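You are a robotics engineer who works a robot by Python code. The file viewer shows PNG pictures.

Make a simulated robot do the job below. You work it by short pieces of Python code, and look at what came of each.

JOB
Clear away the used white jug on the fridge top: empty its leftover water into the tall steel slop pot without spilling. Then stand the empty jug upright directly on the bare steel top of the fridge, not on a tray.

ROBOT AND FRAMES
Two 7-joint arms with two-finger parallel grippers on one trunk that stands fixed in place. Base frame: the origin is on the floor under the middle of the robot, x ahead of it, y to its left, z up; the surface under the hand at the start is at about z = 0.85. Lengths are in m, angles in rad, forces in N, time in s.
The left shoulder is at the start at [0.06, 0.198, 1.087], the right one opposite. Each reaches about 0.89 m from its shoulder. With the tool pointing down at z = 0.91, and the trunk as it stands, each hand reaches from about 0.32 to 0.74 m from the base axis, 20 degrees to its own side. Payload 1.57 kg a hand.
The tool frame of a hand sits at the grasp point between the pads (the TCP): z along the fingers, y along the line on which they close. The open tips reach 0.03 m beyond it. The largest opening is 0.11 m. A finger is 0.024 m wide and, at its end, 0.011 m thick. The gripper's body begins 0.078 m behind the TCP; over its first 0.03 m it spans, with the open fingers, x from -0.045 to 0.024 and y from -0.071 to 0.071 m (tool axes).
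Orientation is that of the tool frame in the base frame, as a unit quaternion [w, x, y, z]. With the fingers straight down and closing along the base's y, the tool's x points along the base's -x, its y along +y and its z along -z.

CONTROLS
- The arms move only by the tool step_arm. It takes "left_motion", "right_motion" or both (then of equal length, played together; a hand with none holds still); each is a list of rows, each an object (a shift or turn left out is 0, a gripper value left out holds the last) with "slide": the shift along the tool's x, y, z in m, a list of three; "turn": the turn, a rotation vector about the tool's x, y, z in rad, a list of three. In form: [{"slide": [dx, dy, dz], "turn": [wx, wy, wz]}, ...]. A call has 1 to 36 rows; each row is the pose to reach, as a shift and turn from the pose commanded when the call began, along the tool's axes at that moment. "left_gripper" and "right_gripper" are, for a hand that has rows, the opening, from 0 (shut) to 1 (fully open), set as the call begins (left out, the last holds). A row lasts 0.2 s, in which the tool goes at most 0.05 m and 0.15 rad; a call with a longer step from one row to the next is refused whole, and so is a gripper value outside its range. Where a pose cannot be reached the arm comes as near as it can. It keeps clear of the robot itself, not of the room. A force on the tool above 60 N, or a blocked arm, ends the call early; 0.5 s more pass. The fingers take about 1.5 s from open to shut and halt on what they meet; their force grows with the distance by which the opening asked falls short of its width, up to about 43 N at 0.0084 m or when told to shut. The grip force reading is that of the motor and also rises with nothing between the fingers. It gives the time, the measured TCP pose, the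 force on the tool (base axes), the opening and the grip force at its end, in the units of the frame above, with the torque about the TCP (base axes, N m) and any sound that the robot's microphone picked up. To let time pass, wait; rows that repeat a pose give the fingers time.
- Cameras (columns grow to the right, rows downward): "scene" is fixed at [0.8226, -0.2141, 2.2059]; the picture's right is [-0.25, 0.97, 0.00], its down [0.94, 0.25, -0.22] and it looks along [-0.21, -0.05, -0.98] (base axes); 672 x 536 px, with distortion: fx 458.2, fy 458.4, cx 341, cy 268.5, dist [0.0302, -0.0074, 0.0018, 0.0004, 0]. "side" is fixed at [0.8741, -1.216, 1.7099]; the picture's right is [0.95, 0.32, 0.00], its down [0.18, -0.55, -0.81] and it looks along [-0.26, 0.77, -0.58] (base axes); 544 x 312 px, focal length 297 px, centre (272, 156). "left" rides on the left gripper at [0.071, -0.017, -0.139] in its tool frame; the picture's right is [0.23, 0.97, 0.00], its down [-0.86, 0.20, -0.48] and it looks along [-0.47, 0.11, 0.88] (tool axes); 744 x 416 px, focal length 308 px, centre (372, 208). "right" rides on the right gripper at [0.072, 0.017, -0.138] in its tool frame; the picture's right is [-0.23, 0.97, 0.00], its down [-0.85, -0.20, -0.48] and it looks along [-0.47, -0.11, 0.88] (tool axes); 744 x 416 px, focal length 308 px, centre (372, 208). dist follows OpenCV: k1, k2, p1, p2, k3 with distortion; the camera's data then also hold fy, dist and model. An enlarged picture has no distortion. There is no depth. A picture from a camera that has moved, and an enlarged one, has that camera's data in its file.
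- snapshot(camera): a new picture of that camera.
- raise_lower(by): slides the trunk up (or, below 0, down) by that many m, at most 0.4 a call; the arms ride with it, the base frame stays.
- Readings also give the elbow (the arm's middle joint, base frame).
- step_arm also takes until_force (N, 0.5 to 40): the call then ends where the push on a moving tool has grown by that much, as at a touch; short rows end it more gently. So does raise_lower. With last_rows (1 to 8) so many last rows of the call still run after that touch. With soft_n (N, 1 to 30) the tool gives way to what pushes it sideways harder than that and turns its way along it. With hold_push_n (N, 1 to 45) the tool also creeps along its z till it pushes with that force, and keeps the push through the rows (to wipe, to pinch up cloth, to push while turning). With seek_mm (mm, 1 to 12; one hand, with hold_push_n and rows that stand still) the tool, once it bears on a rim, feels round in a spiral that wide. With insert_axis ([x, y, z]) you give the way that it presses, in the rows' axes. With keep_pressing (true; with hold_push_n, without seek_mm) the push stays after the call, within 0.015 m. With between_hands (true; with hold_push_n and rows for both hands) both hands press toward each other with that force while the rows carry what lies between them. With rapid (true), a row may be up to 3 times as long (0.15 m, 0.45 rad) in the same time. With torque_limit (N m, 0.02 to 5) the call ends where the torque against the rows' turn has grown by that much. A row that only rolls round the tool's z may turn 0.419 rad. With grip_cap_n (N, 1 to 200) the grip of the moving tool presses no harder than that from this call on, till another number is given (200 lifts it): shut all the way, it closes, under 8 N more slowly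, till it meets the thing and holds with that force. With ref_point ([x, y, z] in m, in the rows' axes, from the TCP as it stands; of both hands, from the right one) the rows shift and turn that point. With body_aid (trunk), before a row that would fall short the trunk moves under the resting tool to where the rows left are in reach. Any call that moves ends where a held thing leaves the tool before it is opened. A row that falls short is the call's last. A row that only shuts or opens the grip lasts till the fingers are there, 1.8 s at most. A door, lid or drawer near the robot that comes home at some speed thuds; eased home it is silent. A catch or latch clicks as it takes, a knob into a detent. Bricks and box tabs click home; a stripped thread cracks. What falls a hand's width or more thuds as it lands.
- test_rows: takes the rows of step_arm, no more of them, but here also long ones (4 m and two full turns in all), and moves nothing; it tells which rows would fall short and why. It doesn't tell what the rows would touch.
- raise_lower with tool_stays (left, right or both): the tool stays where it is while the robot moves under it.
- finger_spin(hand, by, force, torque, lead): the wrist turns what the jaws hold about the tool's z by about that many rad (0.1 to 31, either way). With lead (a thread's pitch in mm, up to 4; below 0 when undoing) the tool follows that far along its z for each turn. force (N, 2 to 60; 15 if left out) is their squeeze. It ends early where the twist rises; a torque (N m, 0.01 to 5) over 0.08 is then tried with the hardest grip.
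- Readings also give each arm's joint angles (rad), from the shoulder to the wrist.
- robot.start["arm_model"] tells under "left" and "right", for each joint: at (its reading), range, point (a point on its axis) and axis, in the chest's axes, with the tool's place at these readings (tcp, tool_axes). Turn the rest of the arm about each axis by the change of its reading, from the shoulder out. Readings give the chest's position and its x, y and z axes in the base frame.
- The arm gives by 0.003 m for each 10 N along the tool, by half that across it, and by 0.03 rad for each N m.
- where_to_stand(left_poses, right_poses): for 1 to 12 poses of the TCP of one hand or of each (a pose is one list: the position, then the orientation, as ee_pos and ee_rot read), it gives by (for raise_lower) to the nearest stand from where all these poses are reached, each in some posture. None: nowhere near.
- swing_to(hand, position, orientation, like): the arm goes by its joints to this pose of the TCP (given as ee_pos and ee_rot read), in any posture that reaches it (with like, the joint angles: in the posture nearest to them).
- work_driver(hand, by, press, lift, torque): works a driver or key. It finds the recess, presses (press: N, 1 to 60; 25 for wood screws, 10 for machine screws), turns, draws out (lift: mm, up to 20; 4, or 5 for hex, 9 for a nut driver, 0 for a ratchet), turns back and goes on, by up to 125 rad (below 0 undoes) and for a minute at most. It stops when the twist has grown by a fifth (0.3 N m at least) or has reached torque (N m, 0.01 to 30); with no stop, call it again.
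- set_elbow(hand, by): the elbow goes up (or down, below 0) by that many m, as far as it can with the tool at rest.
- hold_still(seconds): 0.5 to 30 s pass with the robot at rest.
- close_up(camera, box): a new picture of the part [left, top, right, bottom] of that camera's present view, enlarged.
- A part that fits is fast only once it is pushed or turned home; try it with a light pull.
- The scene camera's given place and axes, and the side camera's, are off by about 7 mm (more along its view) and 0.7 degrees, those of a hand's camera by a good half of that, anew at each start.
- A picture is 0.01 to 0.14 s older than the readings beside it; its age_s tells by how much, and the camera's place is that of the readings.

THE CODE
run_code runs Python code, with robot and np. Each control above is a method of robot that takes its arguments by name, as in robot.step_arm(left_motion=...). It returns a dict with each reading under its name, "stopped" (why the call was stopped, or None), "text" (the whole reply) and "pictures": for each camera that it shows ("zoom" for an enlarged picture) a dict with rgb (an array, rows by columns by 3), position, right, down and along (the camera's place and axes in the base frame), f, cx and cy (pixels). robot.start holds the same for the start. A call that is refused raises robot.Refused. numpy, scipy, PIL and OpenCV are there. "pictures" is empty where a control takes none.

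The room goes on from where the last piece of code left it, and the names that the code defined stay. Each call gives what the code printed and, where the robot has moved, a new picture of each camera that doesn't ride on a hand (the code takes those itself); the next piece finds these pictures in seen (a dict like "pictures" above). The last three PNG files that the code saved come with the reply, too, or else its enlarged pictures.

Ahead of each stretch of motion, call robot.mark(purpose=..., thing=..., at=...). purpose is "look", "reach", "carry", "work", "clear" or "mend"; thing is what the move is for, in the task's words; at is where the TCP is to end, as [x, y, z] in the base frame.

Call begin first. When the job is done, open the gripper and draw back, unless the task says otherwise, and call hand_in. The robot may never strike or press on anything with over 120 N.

Request:
begin()

```text
The code runs in /workdir/runs/start0.
time: 0.0
left_ee_pos: [0.5491, 0.1984, 1.0852]
left_ee_rot: [0.0, 0.0, 1.0, -0.001]
left_wrist_force: [-0.2, 0.0, -0.2]
left_ft_torque: [-0.01, -0.03, 0.03]
left_grip_width: 0.1103
left_gripper_force: 0.0
left_joint angles: [-0.606, 0.485, -0.625, 1.37, -0.073, 1.379, 0.049]
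left_elbow: [0.209, 0.2101, 1.3546]
right_ee_pos: [0.4345, -0.1998, 1.0855]
right_ee_rot: [-0.001, 0.001, 1.0, 0.0]
right_wrist_force: [0.1, 0.2, -0.9]
right_ft_torque: [0.01, 0.0, 0.01]
right_grip_width: 0.1101
right_gripper_force: 0.0
right_joint angles: [0.009, 0.058, 0.237, 1.857, -0.365, 1.328, 0.335]
right_elbow: [0.1114, -0.2982, 1.3803]
trunk travel left (down, up): [-0.535, 0.055]
chest position: [0.0029, -0.0005, 1.0872]
chest axes: [[1.0, 0.0, -0.0016], [0.0, 1.0, 0.0002], [0.0016, -0.0002, 1.0]]
at 0 s; pictures: scene, side
```

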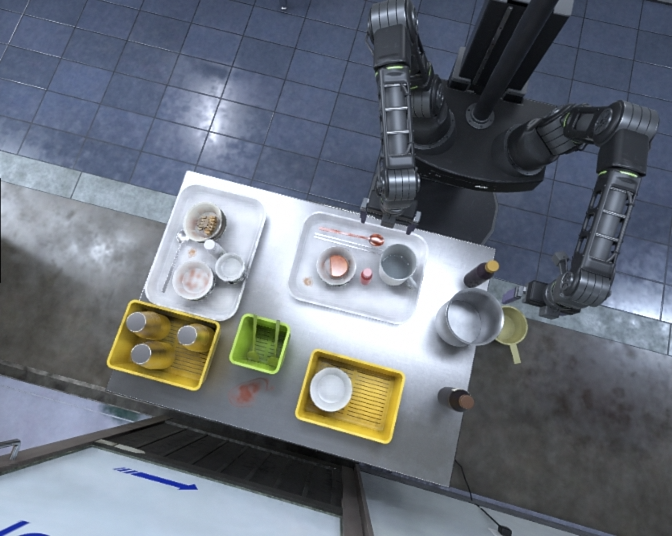

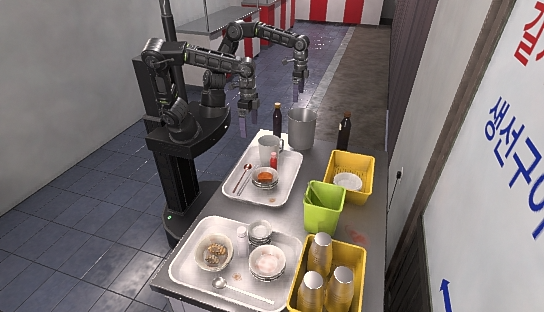

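```python
import json
from PIL import Image
print({k:v for k,v in robot.start.items() if k not in('pictures','text')})
def save(p,name):
    Image.fromarray(p['rgb']).save(name)
def info(p): return {k:v for k,v in p.items() if k!='rgb'}
z1=robot.close_up(camera='scene',box=[350,220,450,300])['pictures']['zoom']
z2=robot.close_up(camera='side',box=[235,95,335,185])['pictures']['zoom']
z3=robot.close_up(camera='scene',box=[280,190,540,400])['pictures']['zoom']
save(z1,'a.png');save(z2,'b.png');save(z3,'c.png')
print(info(z1),z1['rgb'].shape);print(info(z2),z2['rgb'].shape);print(info(z3),z3['rgb'].shape)
```

```text
{'stopped': None, 'time': 0.0, 'left_ee_pos': [0.5491, 0.1984, 1.0852], 'left_ee_rot': [0.0, 0.0, 1.0, -0.001], 'left_wrist_force': [-0.2, 0.0, -0.2], 'left_ft_torque': [-0.01, -0.03, 0.03], 'left_grip_width': 0.1103, 'left_gripper_force': 0.0, 'left_joint angles': [-0.606, 0.485, -0.625, 1.37, -0.073, 1.379, 0.049], 'left_elbow': [0.209, 0.2101, 1.3546], 'right_ee_pos': [0.4345, -0.1998, 1.0855], 'right_ee_rot': [-0.001, 0.001, 1.0, 0.0], 'right_wrist_force': [0.1, 0.2, -0.9], 'right_ft_torque': [0.01, 0.0, 0.01], 'right_grip_width': 0.1101, 'right_gripper_force': 0.0, 'right_joint angles': [0.009, 0.058, 0.237, 1.857, -0.365, 1.328, 0.335], 'right_elbow': [0.1114, -0.2982, 1.3803], 'trunk travel left (down, up)': [-0.535, 0.055], 'chest position': [0.0029, -0.0005, 1.0872], 'chest axes': [[1.0, 0.0, -0.0016], [0.0, 1.0, 0.0002], [0.0016, -0.0002, 1.0]], 'arm_model': {'left': {'at': [-0.60528, 0.48573, -0.625, 1.37026, -0.07313, 1.37864, 0.04904], 'range': [[-2.25147, 2.25147], [-1.46608, 2.05949], [-2.56563, 2.56563], [0.03491, 2.56563], [-2.86234, 2.86234], [-1.41372, 1.41372], [-3.00197, 3.00197]], 'point': [[0.0585, 0.1436, -0.1503], [0.0583, 0.1986, 0.0003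], [0.0936, 0.2036, 0.0855], [0.2094, 0.213, 0.2707], [0.3214, 0.2101, 0.2859], [0.5449, 0.1989, 0.2431], [0.5451, 0.1987, 0.1731]], 'axis': [[-0.0015, 0.3431, 0.9393], [0.5694, 0.7725, -0.2812], [-0.3825, -0.0539, -0.9224], [0.036, 0.9967, -0.0731], [-0.981, 0.0492, 0.1879], [0.0498, 0.9988, -0.0014], [-0.003, 0.0016, 1.0]], 'slides': [False, False, False, False, False, False, False], 'tcp': [0.5456, 0.1985, 0.0001], 'tool_axes': [[-1.0, 0.0008, -0.003], [0.0008, 1.0, -0.0016], [0.003, -0.0016, -1.0]]}, 'right': {'at': [0.00873, 0.05725, 0.23667, 1.85616, -0.3653, 1.32837, 0.33441], 'range': [[-2.25147, 2.25147], [-1.46608, 2.05949], [-2.56563, 2.56563], [0.03491, 2.56563], [-2.86234, 2.86234], [-1.41372, 1.41372], [-3.00197, 3.00197]], 'point': [[0.0585, -0.1433, -0.1502], [0.0583, -0.1982, 0.0004], [0.0634, -0.2299, 0.087], [0.1105, -0.2954, 0.2902], [0.2207, -0.2708, 0.2974], [0.4297, -0.1982, 0.2431], [0.4298, -0.1982, 0.1731]], 'axis': [[0.0015, 0.3427, -0.9394], [0.0081, 0.9394, 0.3427], [0.0557, -0.3427, 0.9378], [-0.2263, 0.9105, 0.3461], [0.9175, 0.3186, -0.2383], [-0.3282, 0.9446, -0.0008], [0.0021, -0.0002, -1.0]], 'slides': [False, False, False, False, False, False, False], 'tcp': [0.4302, -0.1983, 0.0001], 'tool_axes': [[-1.0, 0.0, -0.0021], [0.0, 1.0, -0.0002], [0.0021, -0.0002, -1.0]]}}}
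{'position': array([ 0.8226, -0.2141,  2.2059]), 'right': array([-0.2537,  0.9673,  0.    ]), 'down': array([ 0.9445,  0.2477, -0.2159]), 'along': array([-0.2088, -0.0548, -0.9764]), 'f': 3080.6, 'cx': -60.0, 'cy': 325.8, 'age_s': 0.038} (538, 672, 3)
{'position': array([ 0.8741, -1.216 ,  1.7099]), 'right': array([0.9486, 0.3166, 0.    ]), 'down': array([ 0.1849, -0.5539, -0.8118]), 'along': array([-0.257 ,  0.77  , -0.5839]), 'f': 1028.5, 'cx': 226.9, 'cy': 211.5, 'age_s': 0.055} (312, 544, 3)
{'position': array([ 0.8226, -0.2141,  2.2059]), 'right': array([-0.2537,  0.9673,  0.    ]), 'down': array([ 0.9445,  0.2477, -0.2159]), 'along': array([-0.2088, -0.0548, -0.9764]), 'f': 1177.0, 'cx': 160.1, 'cy': 201.4, 'age_s': 0.038} (538, 672, 3)
at 0 s; pictures: a.png, b.png, c.png
```

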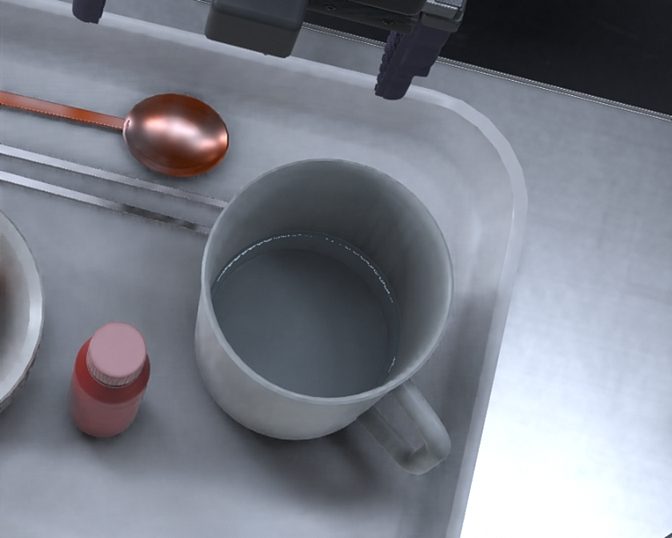

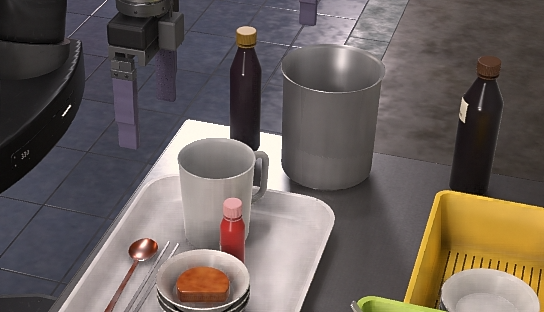

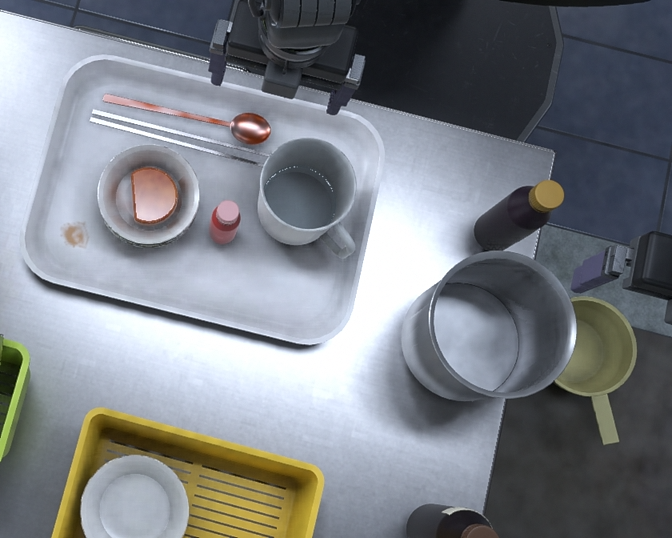

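```python
r0=robot.snapshot(camera='right')['pictures']['right']
l0=robot.snapshot(camera='left')['pictures']['left']
z4=robot.close_up(camera='scene',box=[130,170,300,330])['pictures']['zoom']
save(r0,'a.png');save(l0,'b.png');save(z4,'c.png')
print(info(r0));print(info(l0))
```

```text
{'position': array([ 0.3621, -0.1816,  1.2242]), 'right': array([ 0.2277,  0.9738, -0.001 ]), 'down': array([ 0.8553, -0.1995,  0.4781]), 'along': array([ 0.4652, -0.1097, -0.8784]), 'f': 308.1, 'cx': 372.0, 'cy': 208.0, 'age_s': 0.029}
{'position': array([0.4771, 0.1804, 1.2227]), 'right': array([-0.2252,  0.9743, -0.0018]), 'down': array([0.8551, 0.1985, 0.4789]), 'along': array([ 0.4669,  0.1064, -0.8779]), 'f': 308.1, 'cx': 372.0, 'cy': 208.0, 'age_s': 0.04}
at 0 s; pictures: a.png, b.png, c.png
```

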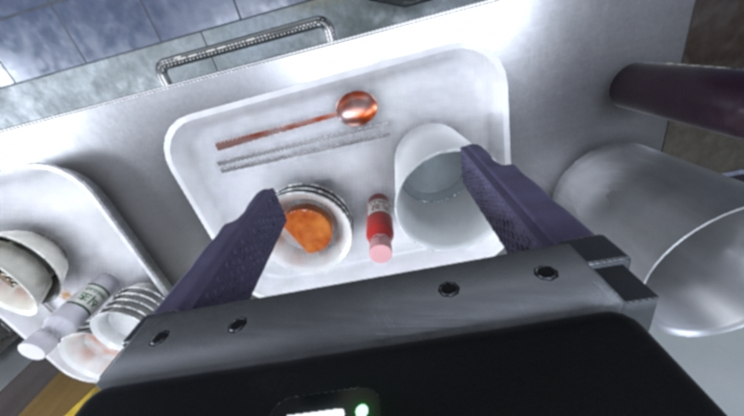

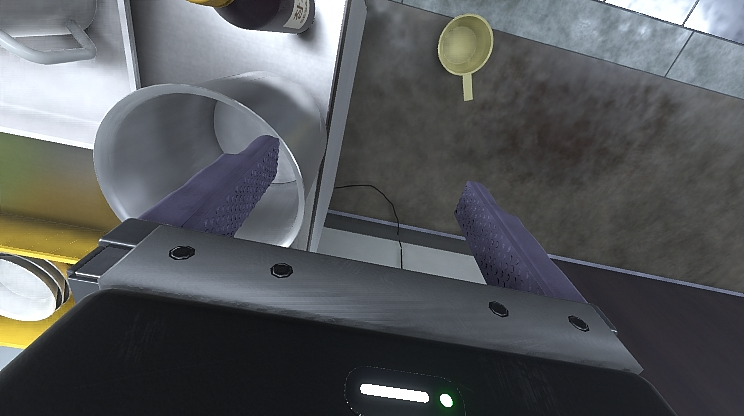

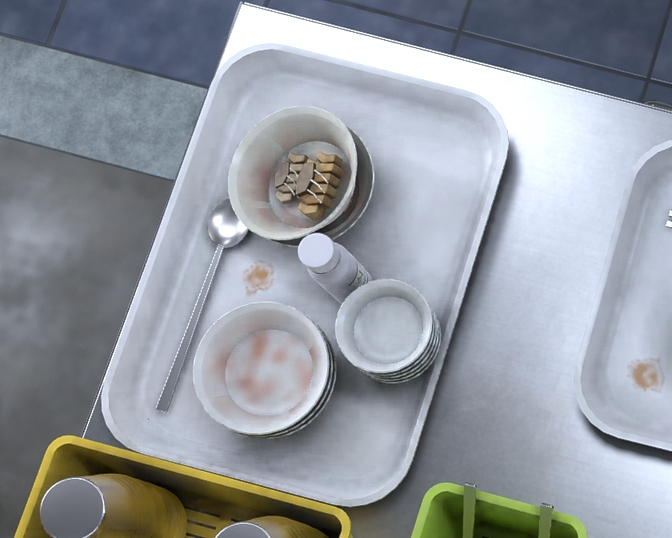

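```python
z5=robot.close_up(camera='side',box=[245,125,305,175])['pictures']['zoom']
z6=robot.close_up(camera='right',box=[340,100,560,280])['pictures']['zoom']
z7=robot.close_up(camera='left',box=[0,0,160,100])['pictures']['zoom']
for p,n in((z5,'a'),(z6,'b'),(z7,'c')):
    im=Image.fromarray(p['rgb']); im=im.resize((im.width*2,im.height*2),Image.LANCZOS); im.save(n+'.png'); print(info(p),p['rgb'].shape)
```

```text
{'position': array([ 0.8741, -1.216 ,  1.7099]), 'right': array([0.9486, 0.3166, 0.    ]), 'down': array([ 0.1849, -0.5539, -0.8118]), 'along': array([-0.257 ,  0.77  , -0.5839]), 'f': 1851.3, 'cx': 253.3, 'cy': 193.4, 'age_s': 0.055} (312, 544, 3)
{'position': array([ 0.3621, -0.1816,  1.2242]), 'right': array([ 0.2277,  0.9738, -0.001 ]), 'down': array([ 0.8553, -0.1995,  0.4781]), 'along': array([ 0.4652, -0.1097, -0.8784]), 'f': 712.0, 'cx': 191.7, 'cy': 249.6, 'age_s': 0.029} (416, 744, 3)
{'position': array([0.4771, 0.1804, 1.2227]), 'right': array([-0.2252,  0.9743, -0.0018]), 'down': array([0.8551, 0.1985, 0.4789]), 'along': array([ 0.4669,  0.1064, -0.8779]), 'f': 1281.7, 'cx': 1547.5, 'cy': 865.3, 'age_s': 0.04} (416, 744, 3)
at 0 s; pictures: a.png, b.png, c.png
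```

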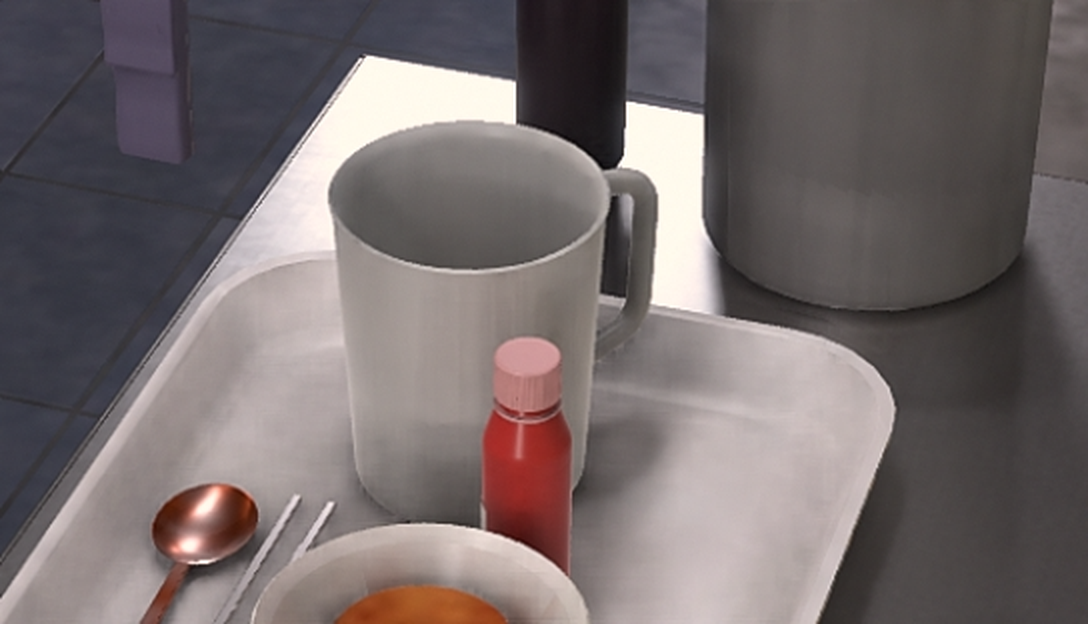

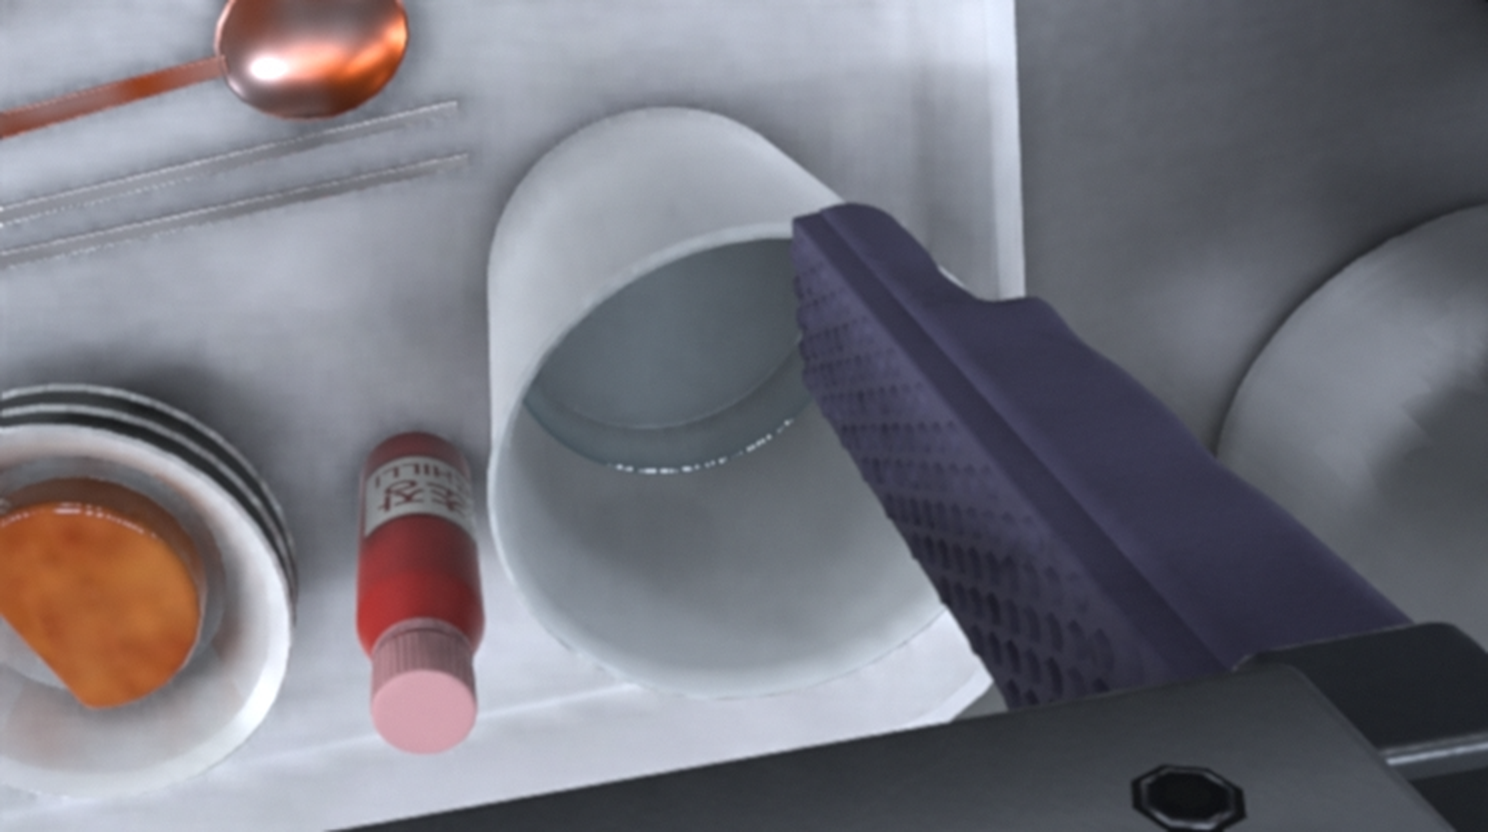

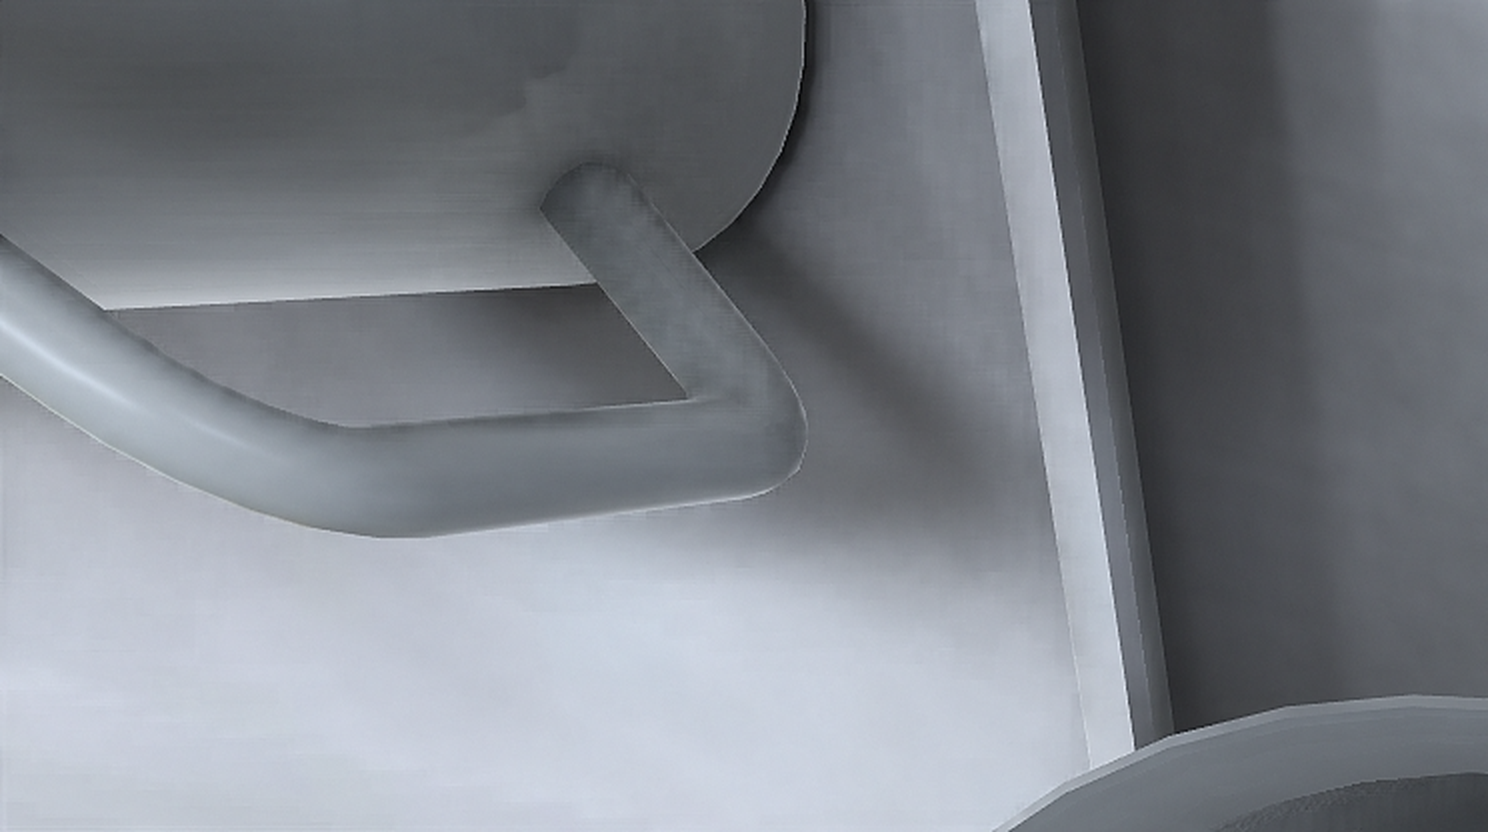

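```python
from scipy.optimize import least_squares
from scipy.spatial.transform import Rotation as Rot
def ray(p,u,v):
    d=np.array(p['along'])+np.array(p['right'])*(u-p['cx'])/p['f']+np.array(p['down'])*(v-p['cy'])/p['f']
    return np.array(p['position']),d/np.linalg.norm(d)
def onz(p,u,v,z):
    o,d=ray(p,u,v); return o+d*(z-o[2])/d[2]
def proj(p,X):
    d=np.atleast_2d(X)-np.array(p['position']); w=d@np.array(p['along'])
    return np.c_[p['cx']+p['f']*(d@np.array(p['right']))/w,p['cy']+p['f']*(d@np.array(p['down']))/w]
def tri(obs):
    A=np.zeros((3,3));b=np.zeros(3);R=[]
    for p,u,v in obs:
        o,d=ray(p,u,v);M=np.eye(3)-np.outer(d,d);A+=M;b+=M@o;R.append((M,o))
    X=np.linalg.solve(A,b);return X.round(4),[round(float(np.linalg.norm(M@(X-o))),4) for M,o in R]
def circ(p,pts,z):
    P=np.array([onz(p,u,v,z)[:2] for u,v in pts])
    f=lambda q:np.linalg.norm(P-q[:2],axis=1)-q[2]
    s=least_squares(f,[*P.mean(0),0.05]);return s.x.round(4),round(float(np.abs(s.fun).max()),4)
h=lambda L:[(u/2,v/2) for u,v in L]
J1=[(328,159),(453,285),(202,275),(335,403),(240,191),(418,196),(416,373),(243,367)]
J5=h([(329,197),(470,121),(609,195),(468,274),(380,256),(560,253)])
J6=h([(489,490),(740,697),(600,668),(520,590),(900,647),(790,222),(650,258),(540,355)])
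for z in(.96,.97,.98,.99,1.0): print(z,circ(z1,J1,z),circ(z5,J5,z),circ(z6,J6,z))
P3=[(502,251),(576,325),(428,325),(505,398)];P2=[(280,68),(333,44),(385,70),(332,93)];PL=[(94,152),(180,84),(305,200),(120,220),(250,110)]
PR=[(646,280),(690,232),(740,208),(700,336),(660,328)]
for z in(1.0,1.01,1.02,1.03,1.04,1.05): print(z,circ(z3,P3,z),circ(z2,P2,z),circ(l0,PL,z),circ(r0,PR,z))
print('chilli cap',tri([(z1,117,349),(z5,264,177),(z6,212,355)]))
print('chop1',tri([(z5,149,248),(z6,228,52)]))
print('corner',tri([(z3,554,151),(z2,188,119)]))
print('bottle1',tri([(z3,547,194),(z2,246,30)]))
z8=robot.close_up(camera='scene',box=[420,250,540,350])['pictures']['zoom']
z9=robot.close_up(camera='scene',box=[270,260,510,500])['pictures']['zoom']
z10=robot.close_up(camera='left',box=[0,0,380,270])['pictures']['zoom']
save(z8,'a.png');save(z9,'b.png');save(z10,'c.png')
```

```text
0.96 (array([ 0.4962, -0.1328,  0.0523]), 0.0006) (array([ 0.4916, -0.115 ,  0.0523]), 0.0007) (array([ 0.5158, -0.1371,  0.0559]), 0.0006)
0.97 (array([ 0.4988, -0.1335,  0.0519]), 0.0006) (array([ 0.4967, -0.1296,  0.0516]), 0.0006) (array([ 0.51  , -0.1388,  0.0537]), 0.0006)
0.98 (array([ 0.5015, -0.1341,  0.0514]), 0.0006) (array([ 0.5018, -0.1443,  0.0509]), 0.0006) (array([ 0.5042, -0.1405,  0.0516]), 0.0006)
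0.99 (array([ 0.5041, -0.1348,  0.051 ]), 0.0006) (array([ 0.5069, -0.159 ,  0.0502]), 0.0006) (array([ 0.4983, -0.1421,  0.0495]), 0.0005)
1.0 (array([ 0.5067, -0.1355,  0.0506]), 0.0006) (array([ 0.512 , -0.1737,  0.0495]), 0.0006) (array([ 0.4925, -0.1438,  0.0474]), 0.0005)
1.0 (array([0.5998, 0.0899, 0.0757]), 0.0002) (array([0.5937, 0.1125, 0.0767]), 0.0001) (array([0.6122, 0.0725, 0.0811]), 0.0004) (array([0.6293, 0.1077, 0.0828]), 0.0012)
1.01 (array([0.6016, 0.0874, 0.0751]), 0.0002) (array([0.5977, 0.0938, 0.0757]), 0.0001) (array([0.6062, 0.0774, 0.0775]), 0.0004) (array([0.6174, 0.0948, 0.0791]), 0.0011)
1.02 (array([0.6035, 0.0849, 0.0745]), 0.0002) (array([0.6016, 0.0751, 0.0746]), 0.0001) (array([0.6001, 0.0822, 0.0738]), 0.0004) (array([0.6055, 0.0819, 0.0754]), 0.0011)
1.03 (array([0.6053, 0.0823, 0.0738]), 0.0002) (array([0.6056, 0.0564, 0.0735]), 0.0001) (array([0.594 , 0.0871, 0.0702]), 0.0003) (array([0.5935, 0.069 , 0.0717]), 0.001)
1.04 (array([0.6072, 0.0798, 0.0732]), 0.0002) (array([0.6095, 0.0377, 0.0724]), 0.0001) (array([0.588 , 0.0919, 0.0666]), 0.0003) (array([0.5816, 0.0561, 0.068 ]), 0.001)
1.05 (array([0.609 , 0.0773, 0.0726]), 0.0002) (array([0.6135, 0.019 , 0.0713]), 0.0001) (array([0.5819, 0.0967, 0.0629]), 0.0003) (array([0.5697, 0.0432, 0.0643]), 0.0009)
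chilli cap (array([ 0.5492, -0.2144,  0.9686]), [0.0037, 0.0022, 0.0029])
chop1 (array([ 0.4477, -0.1839,  0.8581]), [0.0013, 0.0013])
corner (array([0.3521, 0.1488, 0.8466]), [0.0009, 0.0009])
bottle1 (array([0.4669, 0.0965, 1.0477]), [0.0015, 0.0015])
at 0 s; pictures: a.png, b.png, c.png
```

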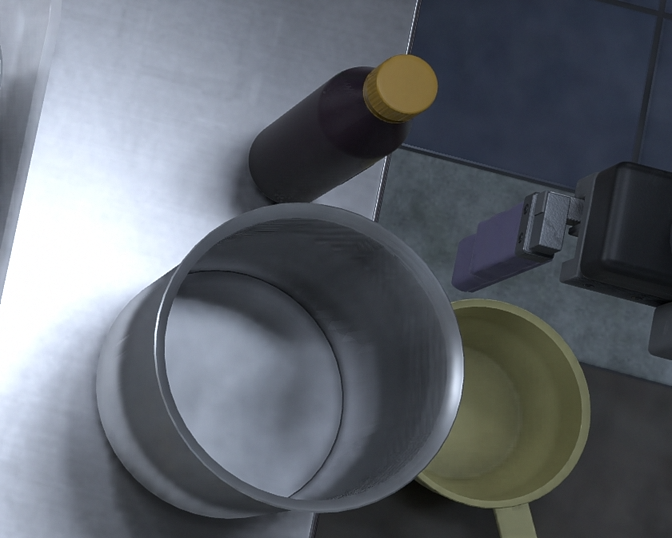

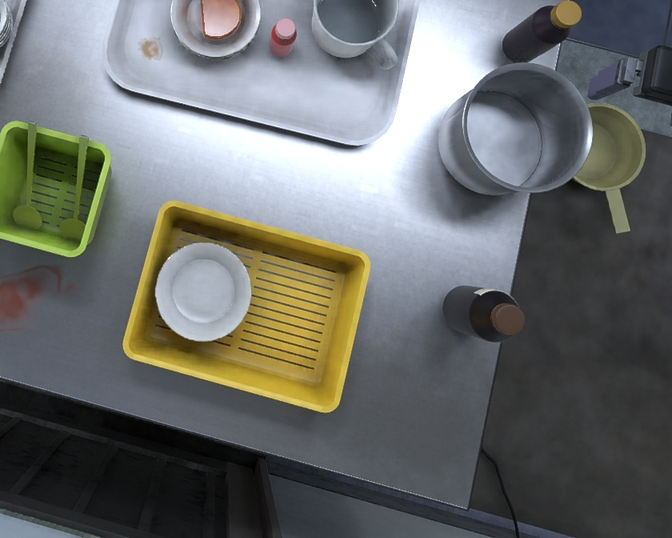

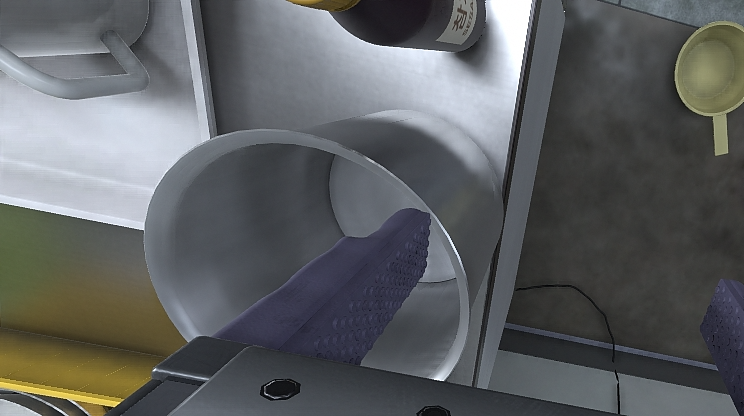

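```python
import cv2
B1=[(196,345),(206,387),(240,424),(290,439),(340,430)]
B6=h([(490,270),(510,200),(570,138),(670,106),(740,123)])
B7=h([(805,20),(797,110),(763,187),(700,247)])
for z in(.85,.855,.86,.865): print('base',z,circ(z1,B1,z),circ(z6,B6,z),circ(z7,B7,z))
W1=[(218,278),(255,246),(303,234),(360,253),(393,298),(393,365)]
W6=h([(525,405),(570,450),(650,471),(730,457),(793,420)])
for z in(.87,.88,.885,.89,.9): print('water',z,circ(z1,W1,z),circ(z6,W6,z))
print('handle top bend',tri([(z1,437,447),(z5,321,92),(z7,185,241)]))
print('handle low bend',tri([(z1,415,463),(z5,318,158),(z7,375,222)]))
print('handle low root',tri([(z1,362,412),(z7,295,100)]))
print('bottle2',tri([(z9,507,318),(z2,489,60)]))
print('chilli',onz(z6,212,355,.97),onz(z6,186,355,.97),onz(z6,179,300,.935),onz(z6,242,300,.935),onz(z6,208,216,.855))
zz=robot.close_up(camera='scene',box=[90,150,530,500])['pictures']['zoom']
xs=np.arange(0.3,1.05,0.001);ys=np.arange(-0.75,0.25,0.001)
X,Y=np.meshgrid(xs,ys,indexing='ij');uv=proj(zz,np.c_[X.ravel(),Y.ravel(),np.full(X.size,.85)]).reshape(*X.shape,2).astype(np.float32)
o=cv2.remap(zz['rgb'],uv[...,0],uv[...,1],cv2.INTER_CUBIC)
for x in np.arange(.3,1.05,.1):
    i=int(round((x-.3)*1000));cv2.line(o,(0,i),(1000,i),(255,0,0),1);cv2.putText(o,'%.1f'%x,(2,i+12),0,.45,(255,0,0))
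for y in np.arange(-.7,.25,.1):
    j=int(round((y+.75)*1000));cv2.line(o,(j,0),(j,750),(255,0,0),1);cv2.putText(o,'%.1f'%y,(j+2,12),0,.45,(255,255,0))
Image.fromarray(o).save('a.png')
z11=robot.close_up(camera='side',box=[180,30,340,140])['pictures']['zoom']
im=Image.fromarray(z11['rgb']); im.resize((im.width*2,im.height*2),Image.LANCZOS).save('b.png')
z12=robot.close_up(camera='scene',box=[490,220,630,330])['pictures']['zoom'];save(z12,'c.png')
```

```text
base 0.85 (array([ 0.5006, -0.1343,  0.0438]), 0.0005) (array([ 0.5081, -0.1396,  0.0452]), 0.0002) (array([ 0.5013, -0.1411,  0.0426]), 0.0)
base 0.855 (array([ 0.5018, -0.1346,  0.0437]), 0.0005) (array([ 0.5061, -0.1402,  0.0446]), 0.0002) (array([ 0.5009, -0.1368,  0.042 ]), 0.0)
base 0.86 (array([ 0.5029, -0.1349,  0.0435]), 0.0005) (array([ 0.5042, -0.1408,  0.044 ]), 0.0002) (array([ 0.5006, -0.1325,  0.0415]), 0.0)
base 0.865 (array([ 0.5041, -0.1352,  0.0434]), 0.0005) (array([ 0.5022, -0.1413,  0.0434]), 0.0002) (array([ 0.5003, -0.1282,  0.0409]), 0.0)
water 0.87 (array([ 0.4972, -0.1332,  0.0432]), 0.0005) (array([ 0.5131, -0.1381,  0.0468]), 0.0005)
water 0.88 (array([ 0.4996, -0.1338,  0.0429]), 0.0005) (array([ 0.5088, -0.1394,  0.0454]), 0.0005)
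water 0.885 (array([ 0.5009, -0.1341,  0.0427]), 0.0005) (array([ 0.5067, -0.14  ,  0.0448]), 0.0005)
water 0.89 (array([ 0.5021, -0.1344,  0.0425]), 0.0005) (array([ 0.5046, -0.1406,  0.0441]), 0.0005)
water 0.9 (array([ 0.5045, -0.135 ,  0.0422]), 0.0005) (array([ 0.5003, -0.1418,  0.0428]), 0.0005)
handle top bend (array([ 0.5489, -0.0725,  0.9495]), [0.0025, 0.0022, 0.0004])
handle low bend (array([ 0.5482, -0.0769,  0.8945]), [0.003, 0.0022, 0.0021])
handle low root (array([ 0.5294, -0.1005,  0.8835]), [0.001, 0.001])
bottle2 (array([0.8155, 0.0942, 1.0574]), [0.0011, 0.0011])
chilli [ 0.55040993 -0.21668347  0.97      ] [ 0.54780131 -0.22787771  0.97      ] [ 0.5407424  -0.22994901  0.935     ] [ 0.54762221 -0.20044113  0.935     ] [ 0.53832335 -0.21355905  0.855     ]
at 0 s; pictures: a.png, b.png, c.png
```

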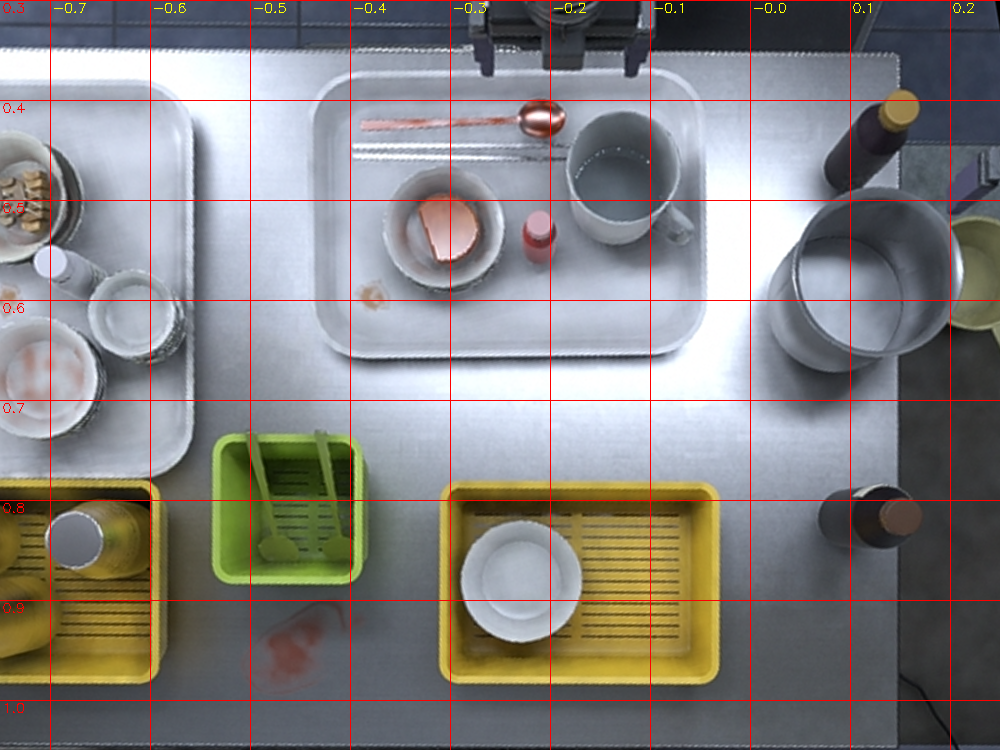

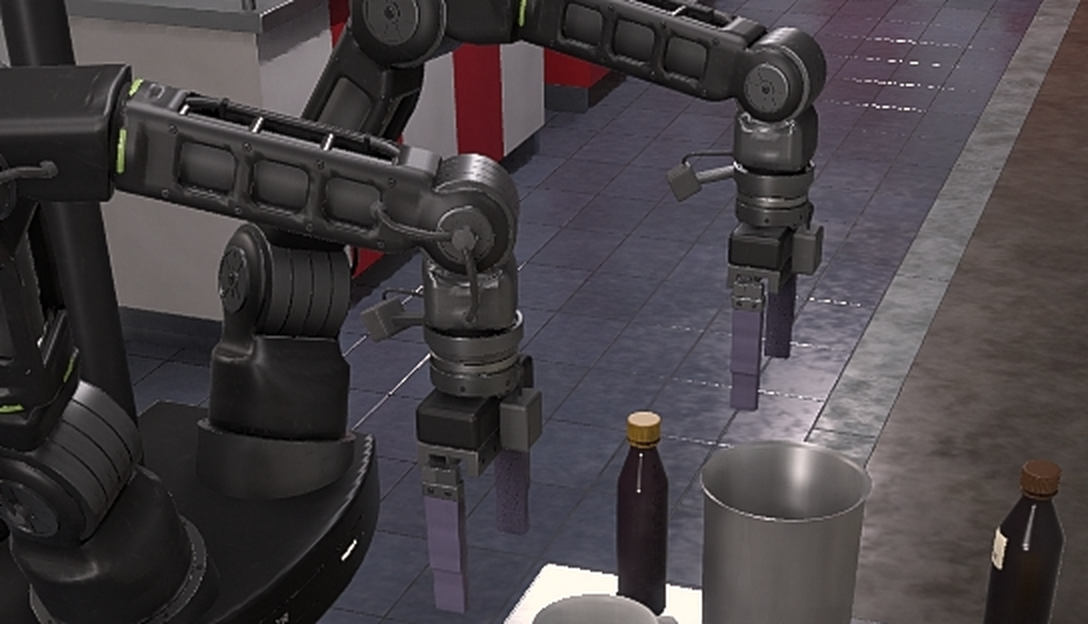

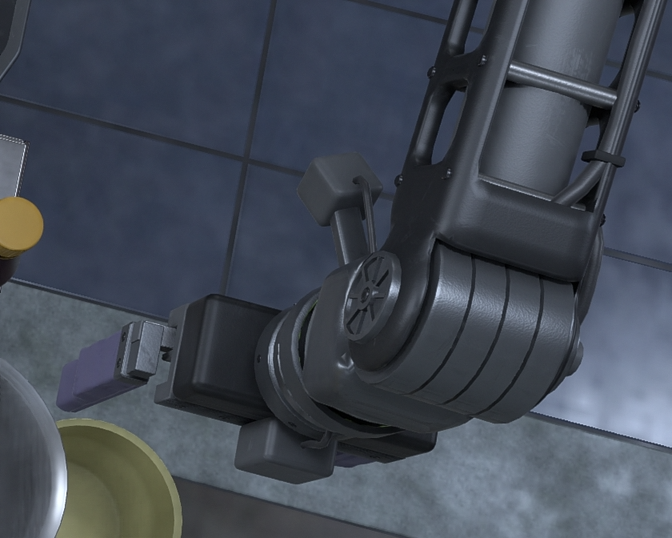

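```python
D=np.radians
Rz=lambda a:Rot.from_euler('z',a,degrees=True)
Ry=lambda a:Rot.from_euler('y',a,degrees=True)
def q2R(q): return Rot.from_quat([q[1],q[2],q[3],q[0]])
def R2q(R): q=R.as_quat(); return [q[3],q[0],q[1],q[2]]
def toolR(psi,th): return Rz(psi)*Ry(90+th)   # th: degrees below level
print('basket corner',tri([(z9,365,255),(z2,442,194)]))
print('tray far edge',onz(z3,310,344,.87),onz(z3,60,288,.87),'left edge',onz(z3,352,310,.87),onz(z3,384,160,.87), onz(z10,100,222,.87),onz(z10,215,120,.87))
JC=np.array([0.503,-0.139,0.92]); POT=np.array([0.603,0.083]); 
def box(x,y,z,s=0.006):
    g=[np.linspace(a,b,max(2,int((b-a)/s)+1)) for a,b in(x,y,z)]
    P=np.stack(np.meshgrid(*g,indexing='ij'),-1).reshape(-1,3)
    m=np.zeros(len(P),bool)
    for i,(a,b) in enumerate((x,y,z)): m|=np.isclose(P[:,i],a)|np.isclose(P[:,i],b)
    return P[m]
def cyl(r0,r1,z0,z1,n=48):
    a=np.linspace(0,2*np.pi,n,endpoint=False)
    return np.concatenate([np.c_[(r0+(r1-r0)*t)*np.cos(a),(r0+(r1-r0)*t)*np.sin(a),np.full(n,z0+(z1-z0)*t)] for t in np.linspace(0,1,int(abs(z1-z0)/.006)+2)])
def handpts(w):
    L=[]
    for s in(1,-1):
        L+= [box((-.012,.012),(w/2,w/2+.011),(-.01,.03))*[1,s,1],box((-.012,.012),(w/2,w/2+.016),(-.078,-.01))*[1,s,1]]
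    L+=[box((-.024,.024),(-.073,.073),(-.14,-.078)),box((-.055,-.024),(-.025,.025),(-.14,-.085)),cyl(.042,.042,-.29,-.14),box((.05,.095),(-.005,.04),(-.165,-.125))]
    return np.concatenate(L)
hp=np.array([(.05,.043),(.07,.04),(.079,.03),(.079,0),(.077,-.026),(.046,-.037)])
hl=np.concatenate([np.linspace(a,b,8) for a,b in zip(hp[:-1],hp[1:])])
hl=Rz(54).apply(np.c_[hl[:,0],0*hl[:,0],hl[:,1]])
HANDLE=np.concatenate([hl+.0065*np.array(d) for d in[(1,0,0),(-1,0,0),(0,1,0),(0,-1,0),(0,0,1),(0,0,-1)]])
JUG=np.concatenate([cyl(.0437,.0515,-.065,.059),HANDLE])
def dcyl(P,c,r,zt):
    a=np.linalg.norm(P[:,:2]-c,axis=1)-r;b=P[:,2]-zt
    return np.where((a>0)|(b>0),np.hypot(np.maximum(a,0),np.maximum(b,0)),np.maximum(a,b)).min()
def dbox(P,lo,hi,r=0):
    lo=np.array(lo)+[r,r,0];hi=np.array(hi)-[r,r,0]
    d=np.maximum(np.maximum(lo-P,P-hi),0);return np.hypot(np.maximum(np.hypot(d[:,0],d[:,1])-r,0),d[:,2]).min()
def clear(P):
    return dict(pot=dcyl(P,POT,.075,1.021),b1=min(dcyl(P,[.467,.0965],.027,1.01),dcyl(P,[.467,.0965],.015,1.05)),b2=dcyl(P,[.8155,.094],.032,1.06),
      chil=dcyl(P,[.549,-.215],.015,.97),bowl=dcyl(P,[.54,-.31],.06,.92),tray=dbox(P,(.372,-.44,.8),(.66,-.047,.872),.05),bask=dbox(P,(.783,-.31,.8),(.98,-.04,.93),.015),
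      left=min(dbox(P,(.537,.127,1.055),(.561,.27,1.165)),dbox(P,(.524,.125,1.163),(.574,.27,1.4)),dbox(P,(.45,.155,1.17),(.605,.24,1.4))))
def fmt(c): return ' '.join('%s %d'%(k,v*1000) for k,v in c.items() if v<.06)
def grasp(psi,th,back=.01):
    R=toolR(psi,th);return R.apply([0,0,-back]),R
def allpts(g,w=.096): return np.concatenate([JUG,g[1].apply(handpts(w))+g[0]])
def pourpose(lam,p,t,lipz,back=.025):
    R=Rz(p)*Ry(t)*Rz(-lam);lip=Rz(lam).apply([.0515,0,.059])
    L=np.r_[POT,lipz]-Rz(p).apply([back,0,0]);return L-R.apply(lip),R
for th in(30,35,40):
  g=grasp(-3,th);A=allpts(g)
  print('th',th,'grasp',fmt(clear(g[1].apply(handpts(.11))+g[0]+JC)))
  for lam in(85,95,105):
    for p in(125,140):
      out=[]
      for t in(55,65,75,90,110):
        for lz in np.arange(1.03,1.12,.003):
            c,R=pourpose(lam,p,t,lz);cl=clear(R.apply(A)+c)
            if cl['pot']>.012:break
        out.append('%d:%.3f b%d l%d'%(t,lz,cl['b1']*1000,cl['left']*1000))
      print(lam,p,out,(R.apply(g[0]+g[1].apply([0,0,-.243]))+c).round(2))
```

```text
basket corner (array([ 0.7882, -0.0499,  0.9237]), [0.0007, 0.0007])
tray far edge [ 0.65380083 -0.08297836  0.87      ] [ 0.66410135 -0.37409361  0.87      ] left edge [ 0.60402262 -0.04547001  0.87      ] [ 0.42232443 -0.04794603  0.87      ] [ 0.66292919 -0.14718297  0.87      ] [ 0.56722273 -0.05258194  0.87      ]
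th 30 grasp chil 12 bowl 45 tray 27
85 125 ['55:1.093 b78 l85', '65:1.078 b66 l79', '75:1.069 b62 l73', '90:1.057 b51 l65', '110:1.054 b30 l42'] [0.39 0.01 1.09]
85 140 ['55:1.093 b103 l85', '65:1.078 b95 l85', '75:1.069 b92 l85', '90:1.057 b73 l74', '110:1.054 b57 l41'] [ 0.42 -0.05  1.09]
95 125 ['55:1.081 b52 l77', '65:1.075 b50 l73', '75:1.069 b53 l69', '90:1.066 b45 l63', '110:1.072 b37 l40'] [ 0.4  -0.    1.07]
95 140 ['55:1.081 b79 l85', '65:1.075 b78 l83', '75:1.069 b77 l79', '90:1.066 b68 l74', '110:1.072 b62 l39'] [ 0.43 -0.05  1.07]
105 125 ['55:1.093 b44 l65', '65:1.090 b44 l66', '75:1.087 b50 l63', '90:1.084 b44 l60', '110:1.093 b44 l40'] [ 0.41 -0.01  1.05]
105 140 ['55:1.093 b65 l74', '65:1.090 b67 l76', '75:1.087 b70 l73', '90:1.084 b67 l71', '110:1.093 b67 l39'] [ 0.44 -0.06  1.05]
th 35 grasp chil 12 bowl 45 tray 26
85 125 ['55:1.093 b75 l77', '65:1.078 b59 l71', '75:1.069 b51 l65', '90:1.057 b46 l57', '110:1.060 b26 l37'] [0.39 0.03 1.09]
85 140 ['55:1.093 b97 l85', '65:1.078 b85 l81', '75:1.069 b80 l75', '90:1.057 b64 l68', '110:1.060 b48 l40'] [ 0.41 -0.03  1.09]
95 125 ['55:1.081 b49 l70', '65:1.072 b42 l65', '75:1.069 b44 l60', '90:1.066 b38 l55', '110:1.075 b29 l40'] [0.4  0.02 1.07]
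95 140 ['55:1.081 b72 l80', '65:1.072 b68 l75', '75:1.069 b69 l71', '90:1.066 b59 l66', '110:1.075 b52 l39'] [ 0.42 -0.03  1.07]
105 125 ['55:1.087 b42 l56', '65:1.087 b40 l57', '75:1.087 b41 l54', '90:1.084 b30 l51', '110:1.096 b29 l40'] [0.41 0.01 1.05]
105 140 ['55:1.087 b59 l68', '65:1.087 b59 l69', '75:1.087 b64 l65', '90:1.084 b60 l62', '110:1.096 b59 l39'] [ 0.44 -0.03  1.05]
th 40 grasp chil 12 bowl 45 tray 25
85 125 ['55:1.093 b74 l68', '65:1.078 b54 l62', '75:1.069 b43 l55', '90:1.057 b39 l46', '110:1.063 b17 l28'] [0.39 0.05 1.08]
85 140 ['55:1.093 b92 l77', '65:1.078 b77 l72', '75:1.069 b69 l67', '90:1.057 b56 l59', '110:1.063 b40 l39'] [ 0.41 -0.01  1.08]
95 125 ['55:1.081 b49 l62', '65:1.072 b38 l55', '75:1.069 b38 l50', '90:1.066 b26 l44', '110:1.081 b16 l33'] [0.4  0.04 1.07]
95 140 ['55:1.081 b67 l73', '65:1.072 b60 l67', '75:1.069 b60 l62', '90:1.066 b53 l57', '110:1.081 b46 l39'] [ 0.42 -0.01  1.07]
105 125 ['55:1.081 b40 l47', '65:1.084 b40 l47', '75:1.084 b32 l43', '90:1.084 b17 l40', '110:1.099 b13 l37'] [0.41 0.03 1.06]
105 140 ['55:1.081 b54 l61', '65:1.084 b53 l61', '75:1.084 b56 l57', '90:1.084 b48 l53', '110:1.099 b46 l39'] [ 0.43 -0.01  1.06]
at 0 s; pictures: none, as the robot has not moved
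```

```python
from scipy.spatial.transform import Slerp
from scipy.interpolate import PchipInterpolator as PC, CubicSpline
cmd=[np.array(robot.start['right_ee_pos']),q2R(robot.start['right_ee_rot'])]
def rows(poses,base=None):
    p0,R0=base or cmd
    return [dict(slide=R0.inv().apply(p-p0).tolist(),turn=(R0.inv()*R).as_rotvec().tolist()) for p,R in poses]
def steps(poses):
    L=[tuple(cmd)]+list(poses)
    return max(np.linalg.norm(b[0]-a[0]) for a,b in zip(L,L[1:])),max((a[1].inv()*b[1]).magnitude() for a,b in zip(L,L[1:]))
g=grasp(-3,33)
def tool(jp): c,R=jp; return c+R.apply(g[0]),R*g[1]
best=[]
Ao=allpts(g,.11)
for x in np.arange(.705,.74,.005):
  for y in np.arange(-.08,-.01,.01):
    for yaw in(15,22,29,36):
        cl=clear(Rz(yaw).apply(Ao)+[x,y,.915]);best.append((round(min(cl.values()),4),round(x,3),round(y,3),yaw,fmt(cl)))
for yaw in(15,22,29,36): print(max(b for b in best if b[3]==yaw))
I=Rot.identity()
pre=(np.array([.442,-.136,.985]),toolR(-3,46))
seq=[pre,tool((JC,I)),tool((JC+[.01,.005,.1],I))]+[tool(pourpose(90,130,t,z,b)) for t,z,b in((20,1.16,.08),(55,1.09,.03),(75,1.067,.025),(90,1.06,.025),(110,1.063,.025),(60,1.1,.04))]+[tool((np.array([.7,-.06,1.06]),Rz(30))),tool((np.array([.72,-.05,.915]),Rz(30)))]
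print(robot.test_rows(right_motion=rows(seq))['text'])
for p,R in seq: print(p.round(3),R.apply([0,0,1]).round(2),(p+R.apply([0,0,-.243])).round(3))
```

```text
(np.float64(0.0152), np.float64(0.715), np.float64(-0.06), 15, 'pot 15 chil 56 tray 16 bask 19')
(np.float64(0.0163), np.float64(0.715), np.float64(-0.06), 22, 'pot 23 chil 56 tray 16 bask 19')
(np.float64(0.0181), np.float64(0.715), np.float64(-0.05), 29, 'pot 22 chil 52 tray 19 bask 18')
(np.float64(0.0155), np.float64(0.71), np.float64(-0.05), 36, 'pot 23 chil 37 tray 15 bask 17')
right hand would fall short: row 1, 2, 3 (row 1: joint 4 at its end (1 is at the shoulder); short by 0.014 m and 0.087 rad; another posture of the arm reaches the last pose; with body_aid the robot looks for a place from which the rows are in reach)
[ 0.442 -0.136  0.985] [ 0.69 -0.04 -0.72] [ 0.273 -0.127  1.16 ]
[ 0.495 -0.139  0.925] [ 0.84 -0.04 -0.54] [ 0.291 -0.128  1.058]
[ 0.505 -0.134  1.025] [ 0.84 -0.04 -0.54] [ 0.301 -0.123  1.158]
[ 0.691 -0.034  1.127] [ 0.79  0.36 -0.5 ] [ 0.499 -0.123  1.248]
[ 6.630e-01 -1.000e-03  1.101e+00] [ 0.94  0.18 -0.28] [ 0.433 -0.044  1.168]
[0.654 0.009 1.102] [ 0.99  0.13 -0.1 ] [ 0.415 -0.022  1.126]
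[0.647 0.017 1.111] [0.99 0.12 0.04] [ 0.406 -0.012  1.1  ]
[0.634 0.033 1.129] [0.96 0.16 0.23] [ 0.4   -0.005  1.074]
[ 0.669 -0.008  1.117] [ 0.96  0.16 -0.23] [ 0.436 -0.047  1.174]
[ 0.693 -0.064  1.065] [ 0.75  0.38 -0.54] [ 0.511 -0.156  1.198]
[ 0.713 -0.054  0.92 ] [ 0.75  0.38 -0.54] [ 0.531 -0.146  1.053]
at 0 s; pictures: scene, side
```

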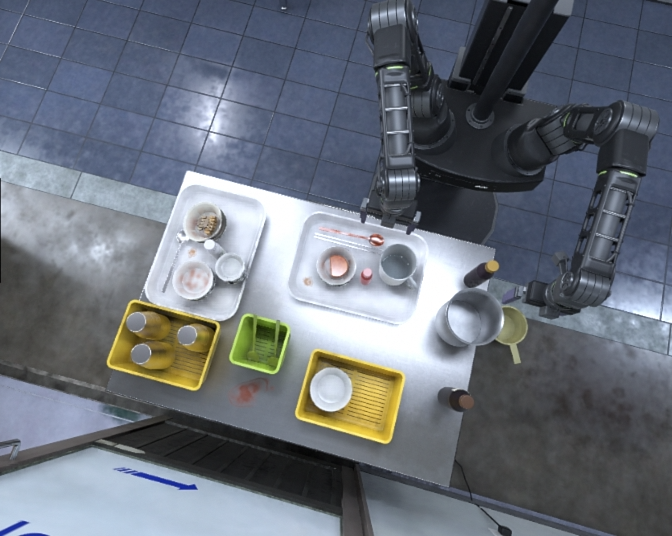

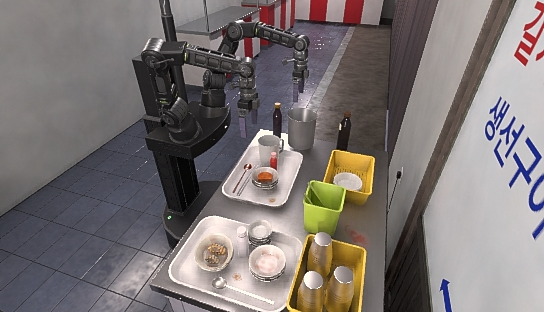

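```python
M=robot.start['arm_model']['right'];CH=np.array(robot.start['chest position'])
def fk(q):
    R=I;t=np.zeros(3);pts=[]
    for i in range(7):
        p=np.array(M['point'][i]);a=np.array(M['axis'][i]);pts.append(R.apply(p)+t)
        Ri=Rot.from_rotvec(a*(q[i]-M['at'][i]));t=t+R.apply(p-Ri.apply(p));R=R*Ri
    return np.array(pts)+CH,R.apply(M['tcp'])+t+CH,R*Rot.from_matrix(np.array(M['tool_axes']).T)
for q4 in(2.3,2.4,2.45,2.5,2.5656):
    q=list(M['at']);q[3]=q4;P,_,_=fk(q);print(q4,np.linalg.norm(P[5]-P[1]))
SH=P[1]
for th in(35,38,41,44,47):
    g=grasp(-3,th)
    pre=(np.array([.455,-.136,.99]),toolR(-3,max(52,th+10)))
    seq=[pre,tool((JC,I)),tool((JC+[.0,.0,.03],I)),tool((JC+[.01,.005,.1],I))]
    print(th,[round(np.linalg.norm(p+R.apply([0,0,-.243])-SH),3) for p,R in seq],robot.test_rows(right_motion=rows(seq))['text'])
```

```text
2.3 0.329418237647369
2.4 0.3012754121701971
2.45 0.2869270940108946
2.5 0.2724074845640346
2.5656 0.25311548679493434
35 [np.float64(0.271), np.float64(0.246), np.float64(0.245), np.float64(0.268)] right hand would fall short: row 2, 3 (row 2: joint 4 at its end (1 is at the shoulder); short by 0.047 m and 0.175 rad; another posture of the arm reaches the last pose; with body_aid the robot looks for a place from which the rows are in reach)
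38 [np.float64(0.271), np.float64(0.253), np.float64(0.253), np.float64(0.278)] right hand would fall short: row 2 (row 2: joint 4 at its end (1 is at the shoulder); short by 0.028 m and 0.087 rad; another posture of the arm reaches the last pose; with body_aid the robot looks for a place from which the rows are in reach)
41 [np.float64(0.271), np.float64(0.261), np.float64(0.262), np.float64(0.289)] every row is in reach
44 [np.float64(0.279), np.float64(0.269), np.float64(0.272), np.float64(0.3)] every row is in reach
47 [np.float64(0.291), np.float64(0.279), np.float64(0.282), np.float64(0.312)] every row is in reach
at 0 s; pictures: scene, side
```

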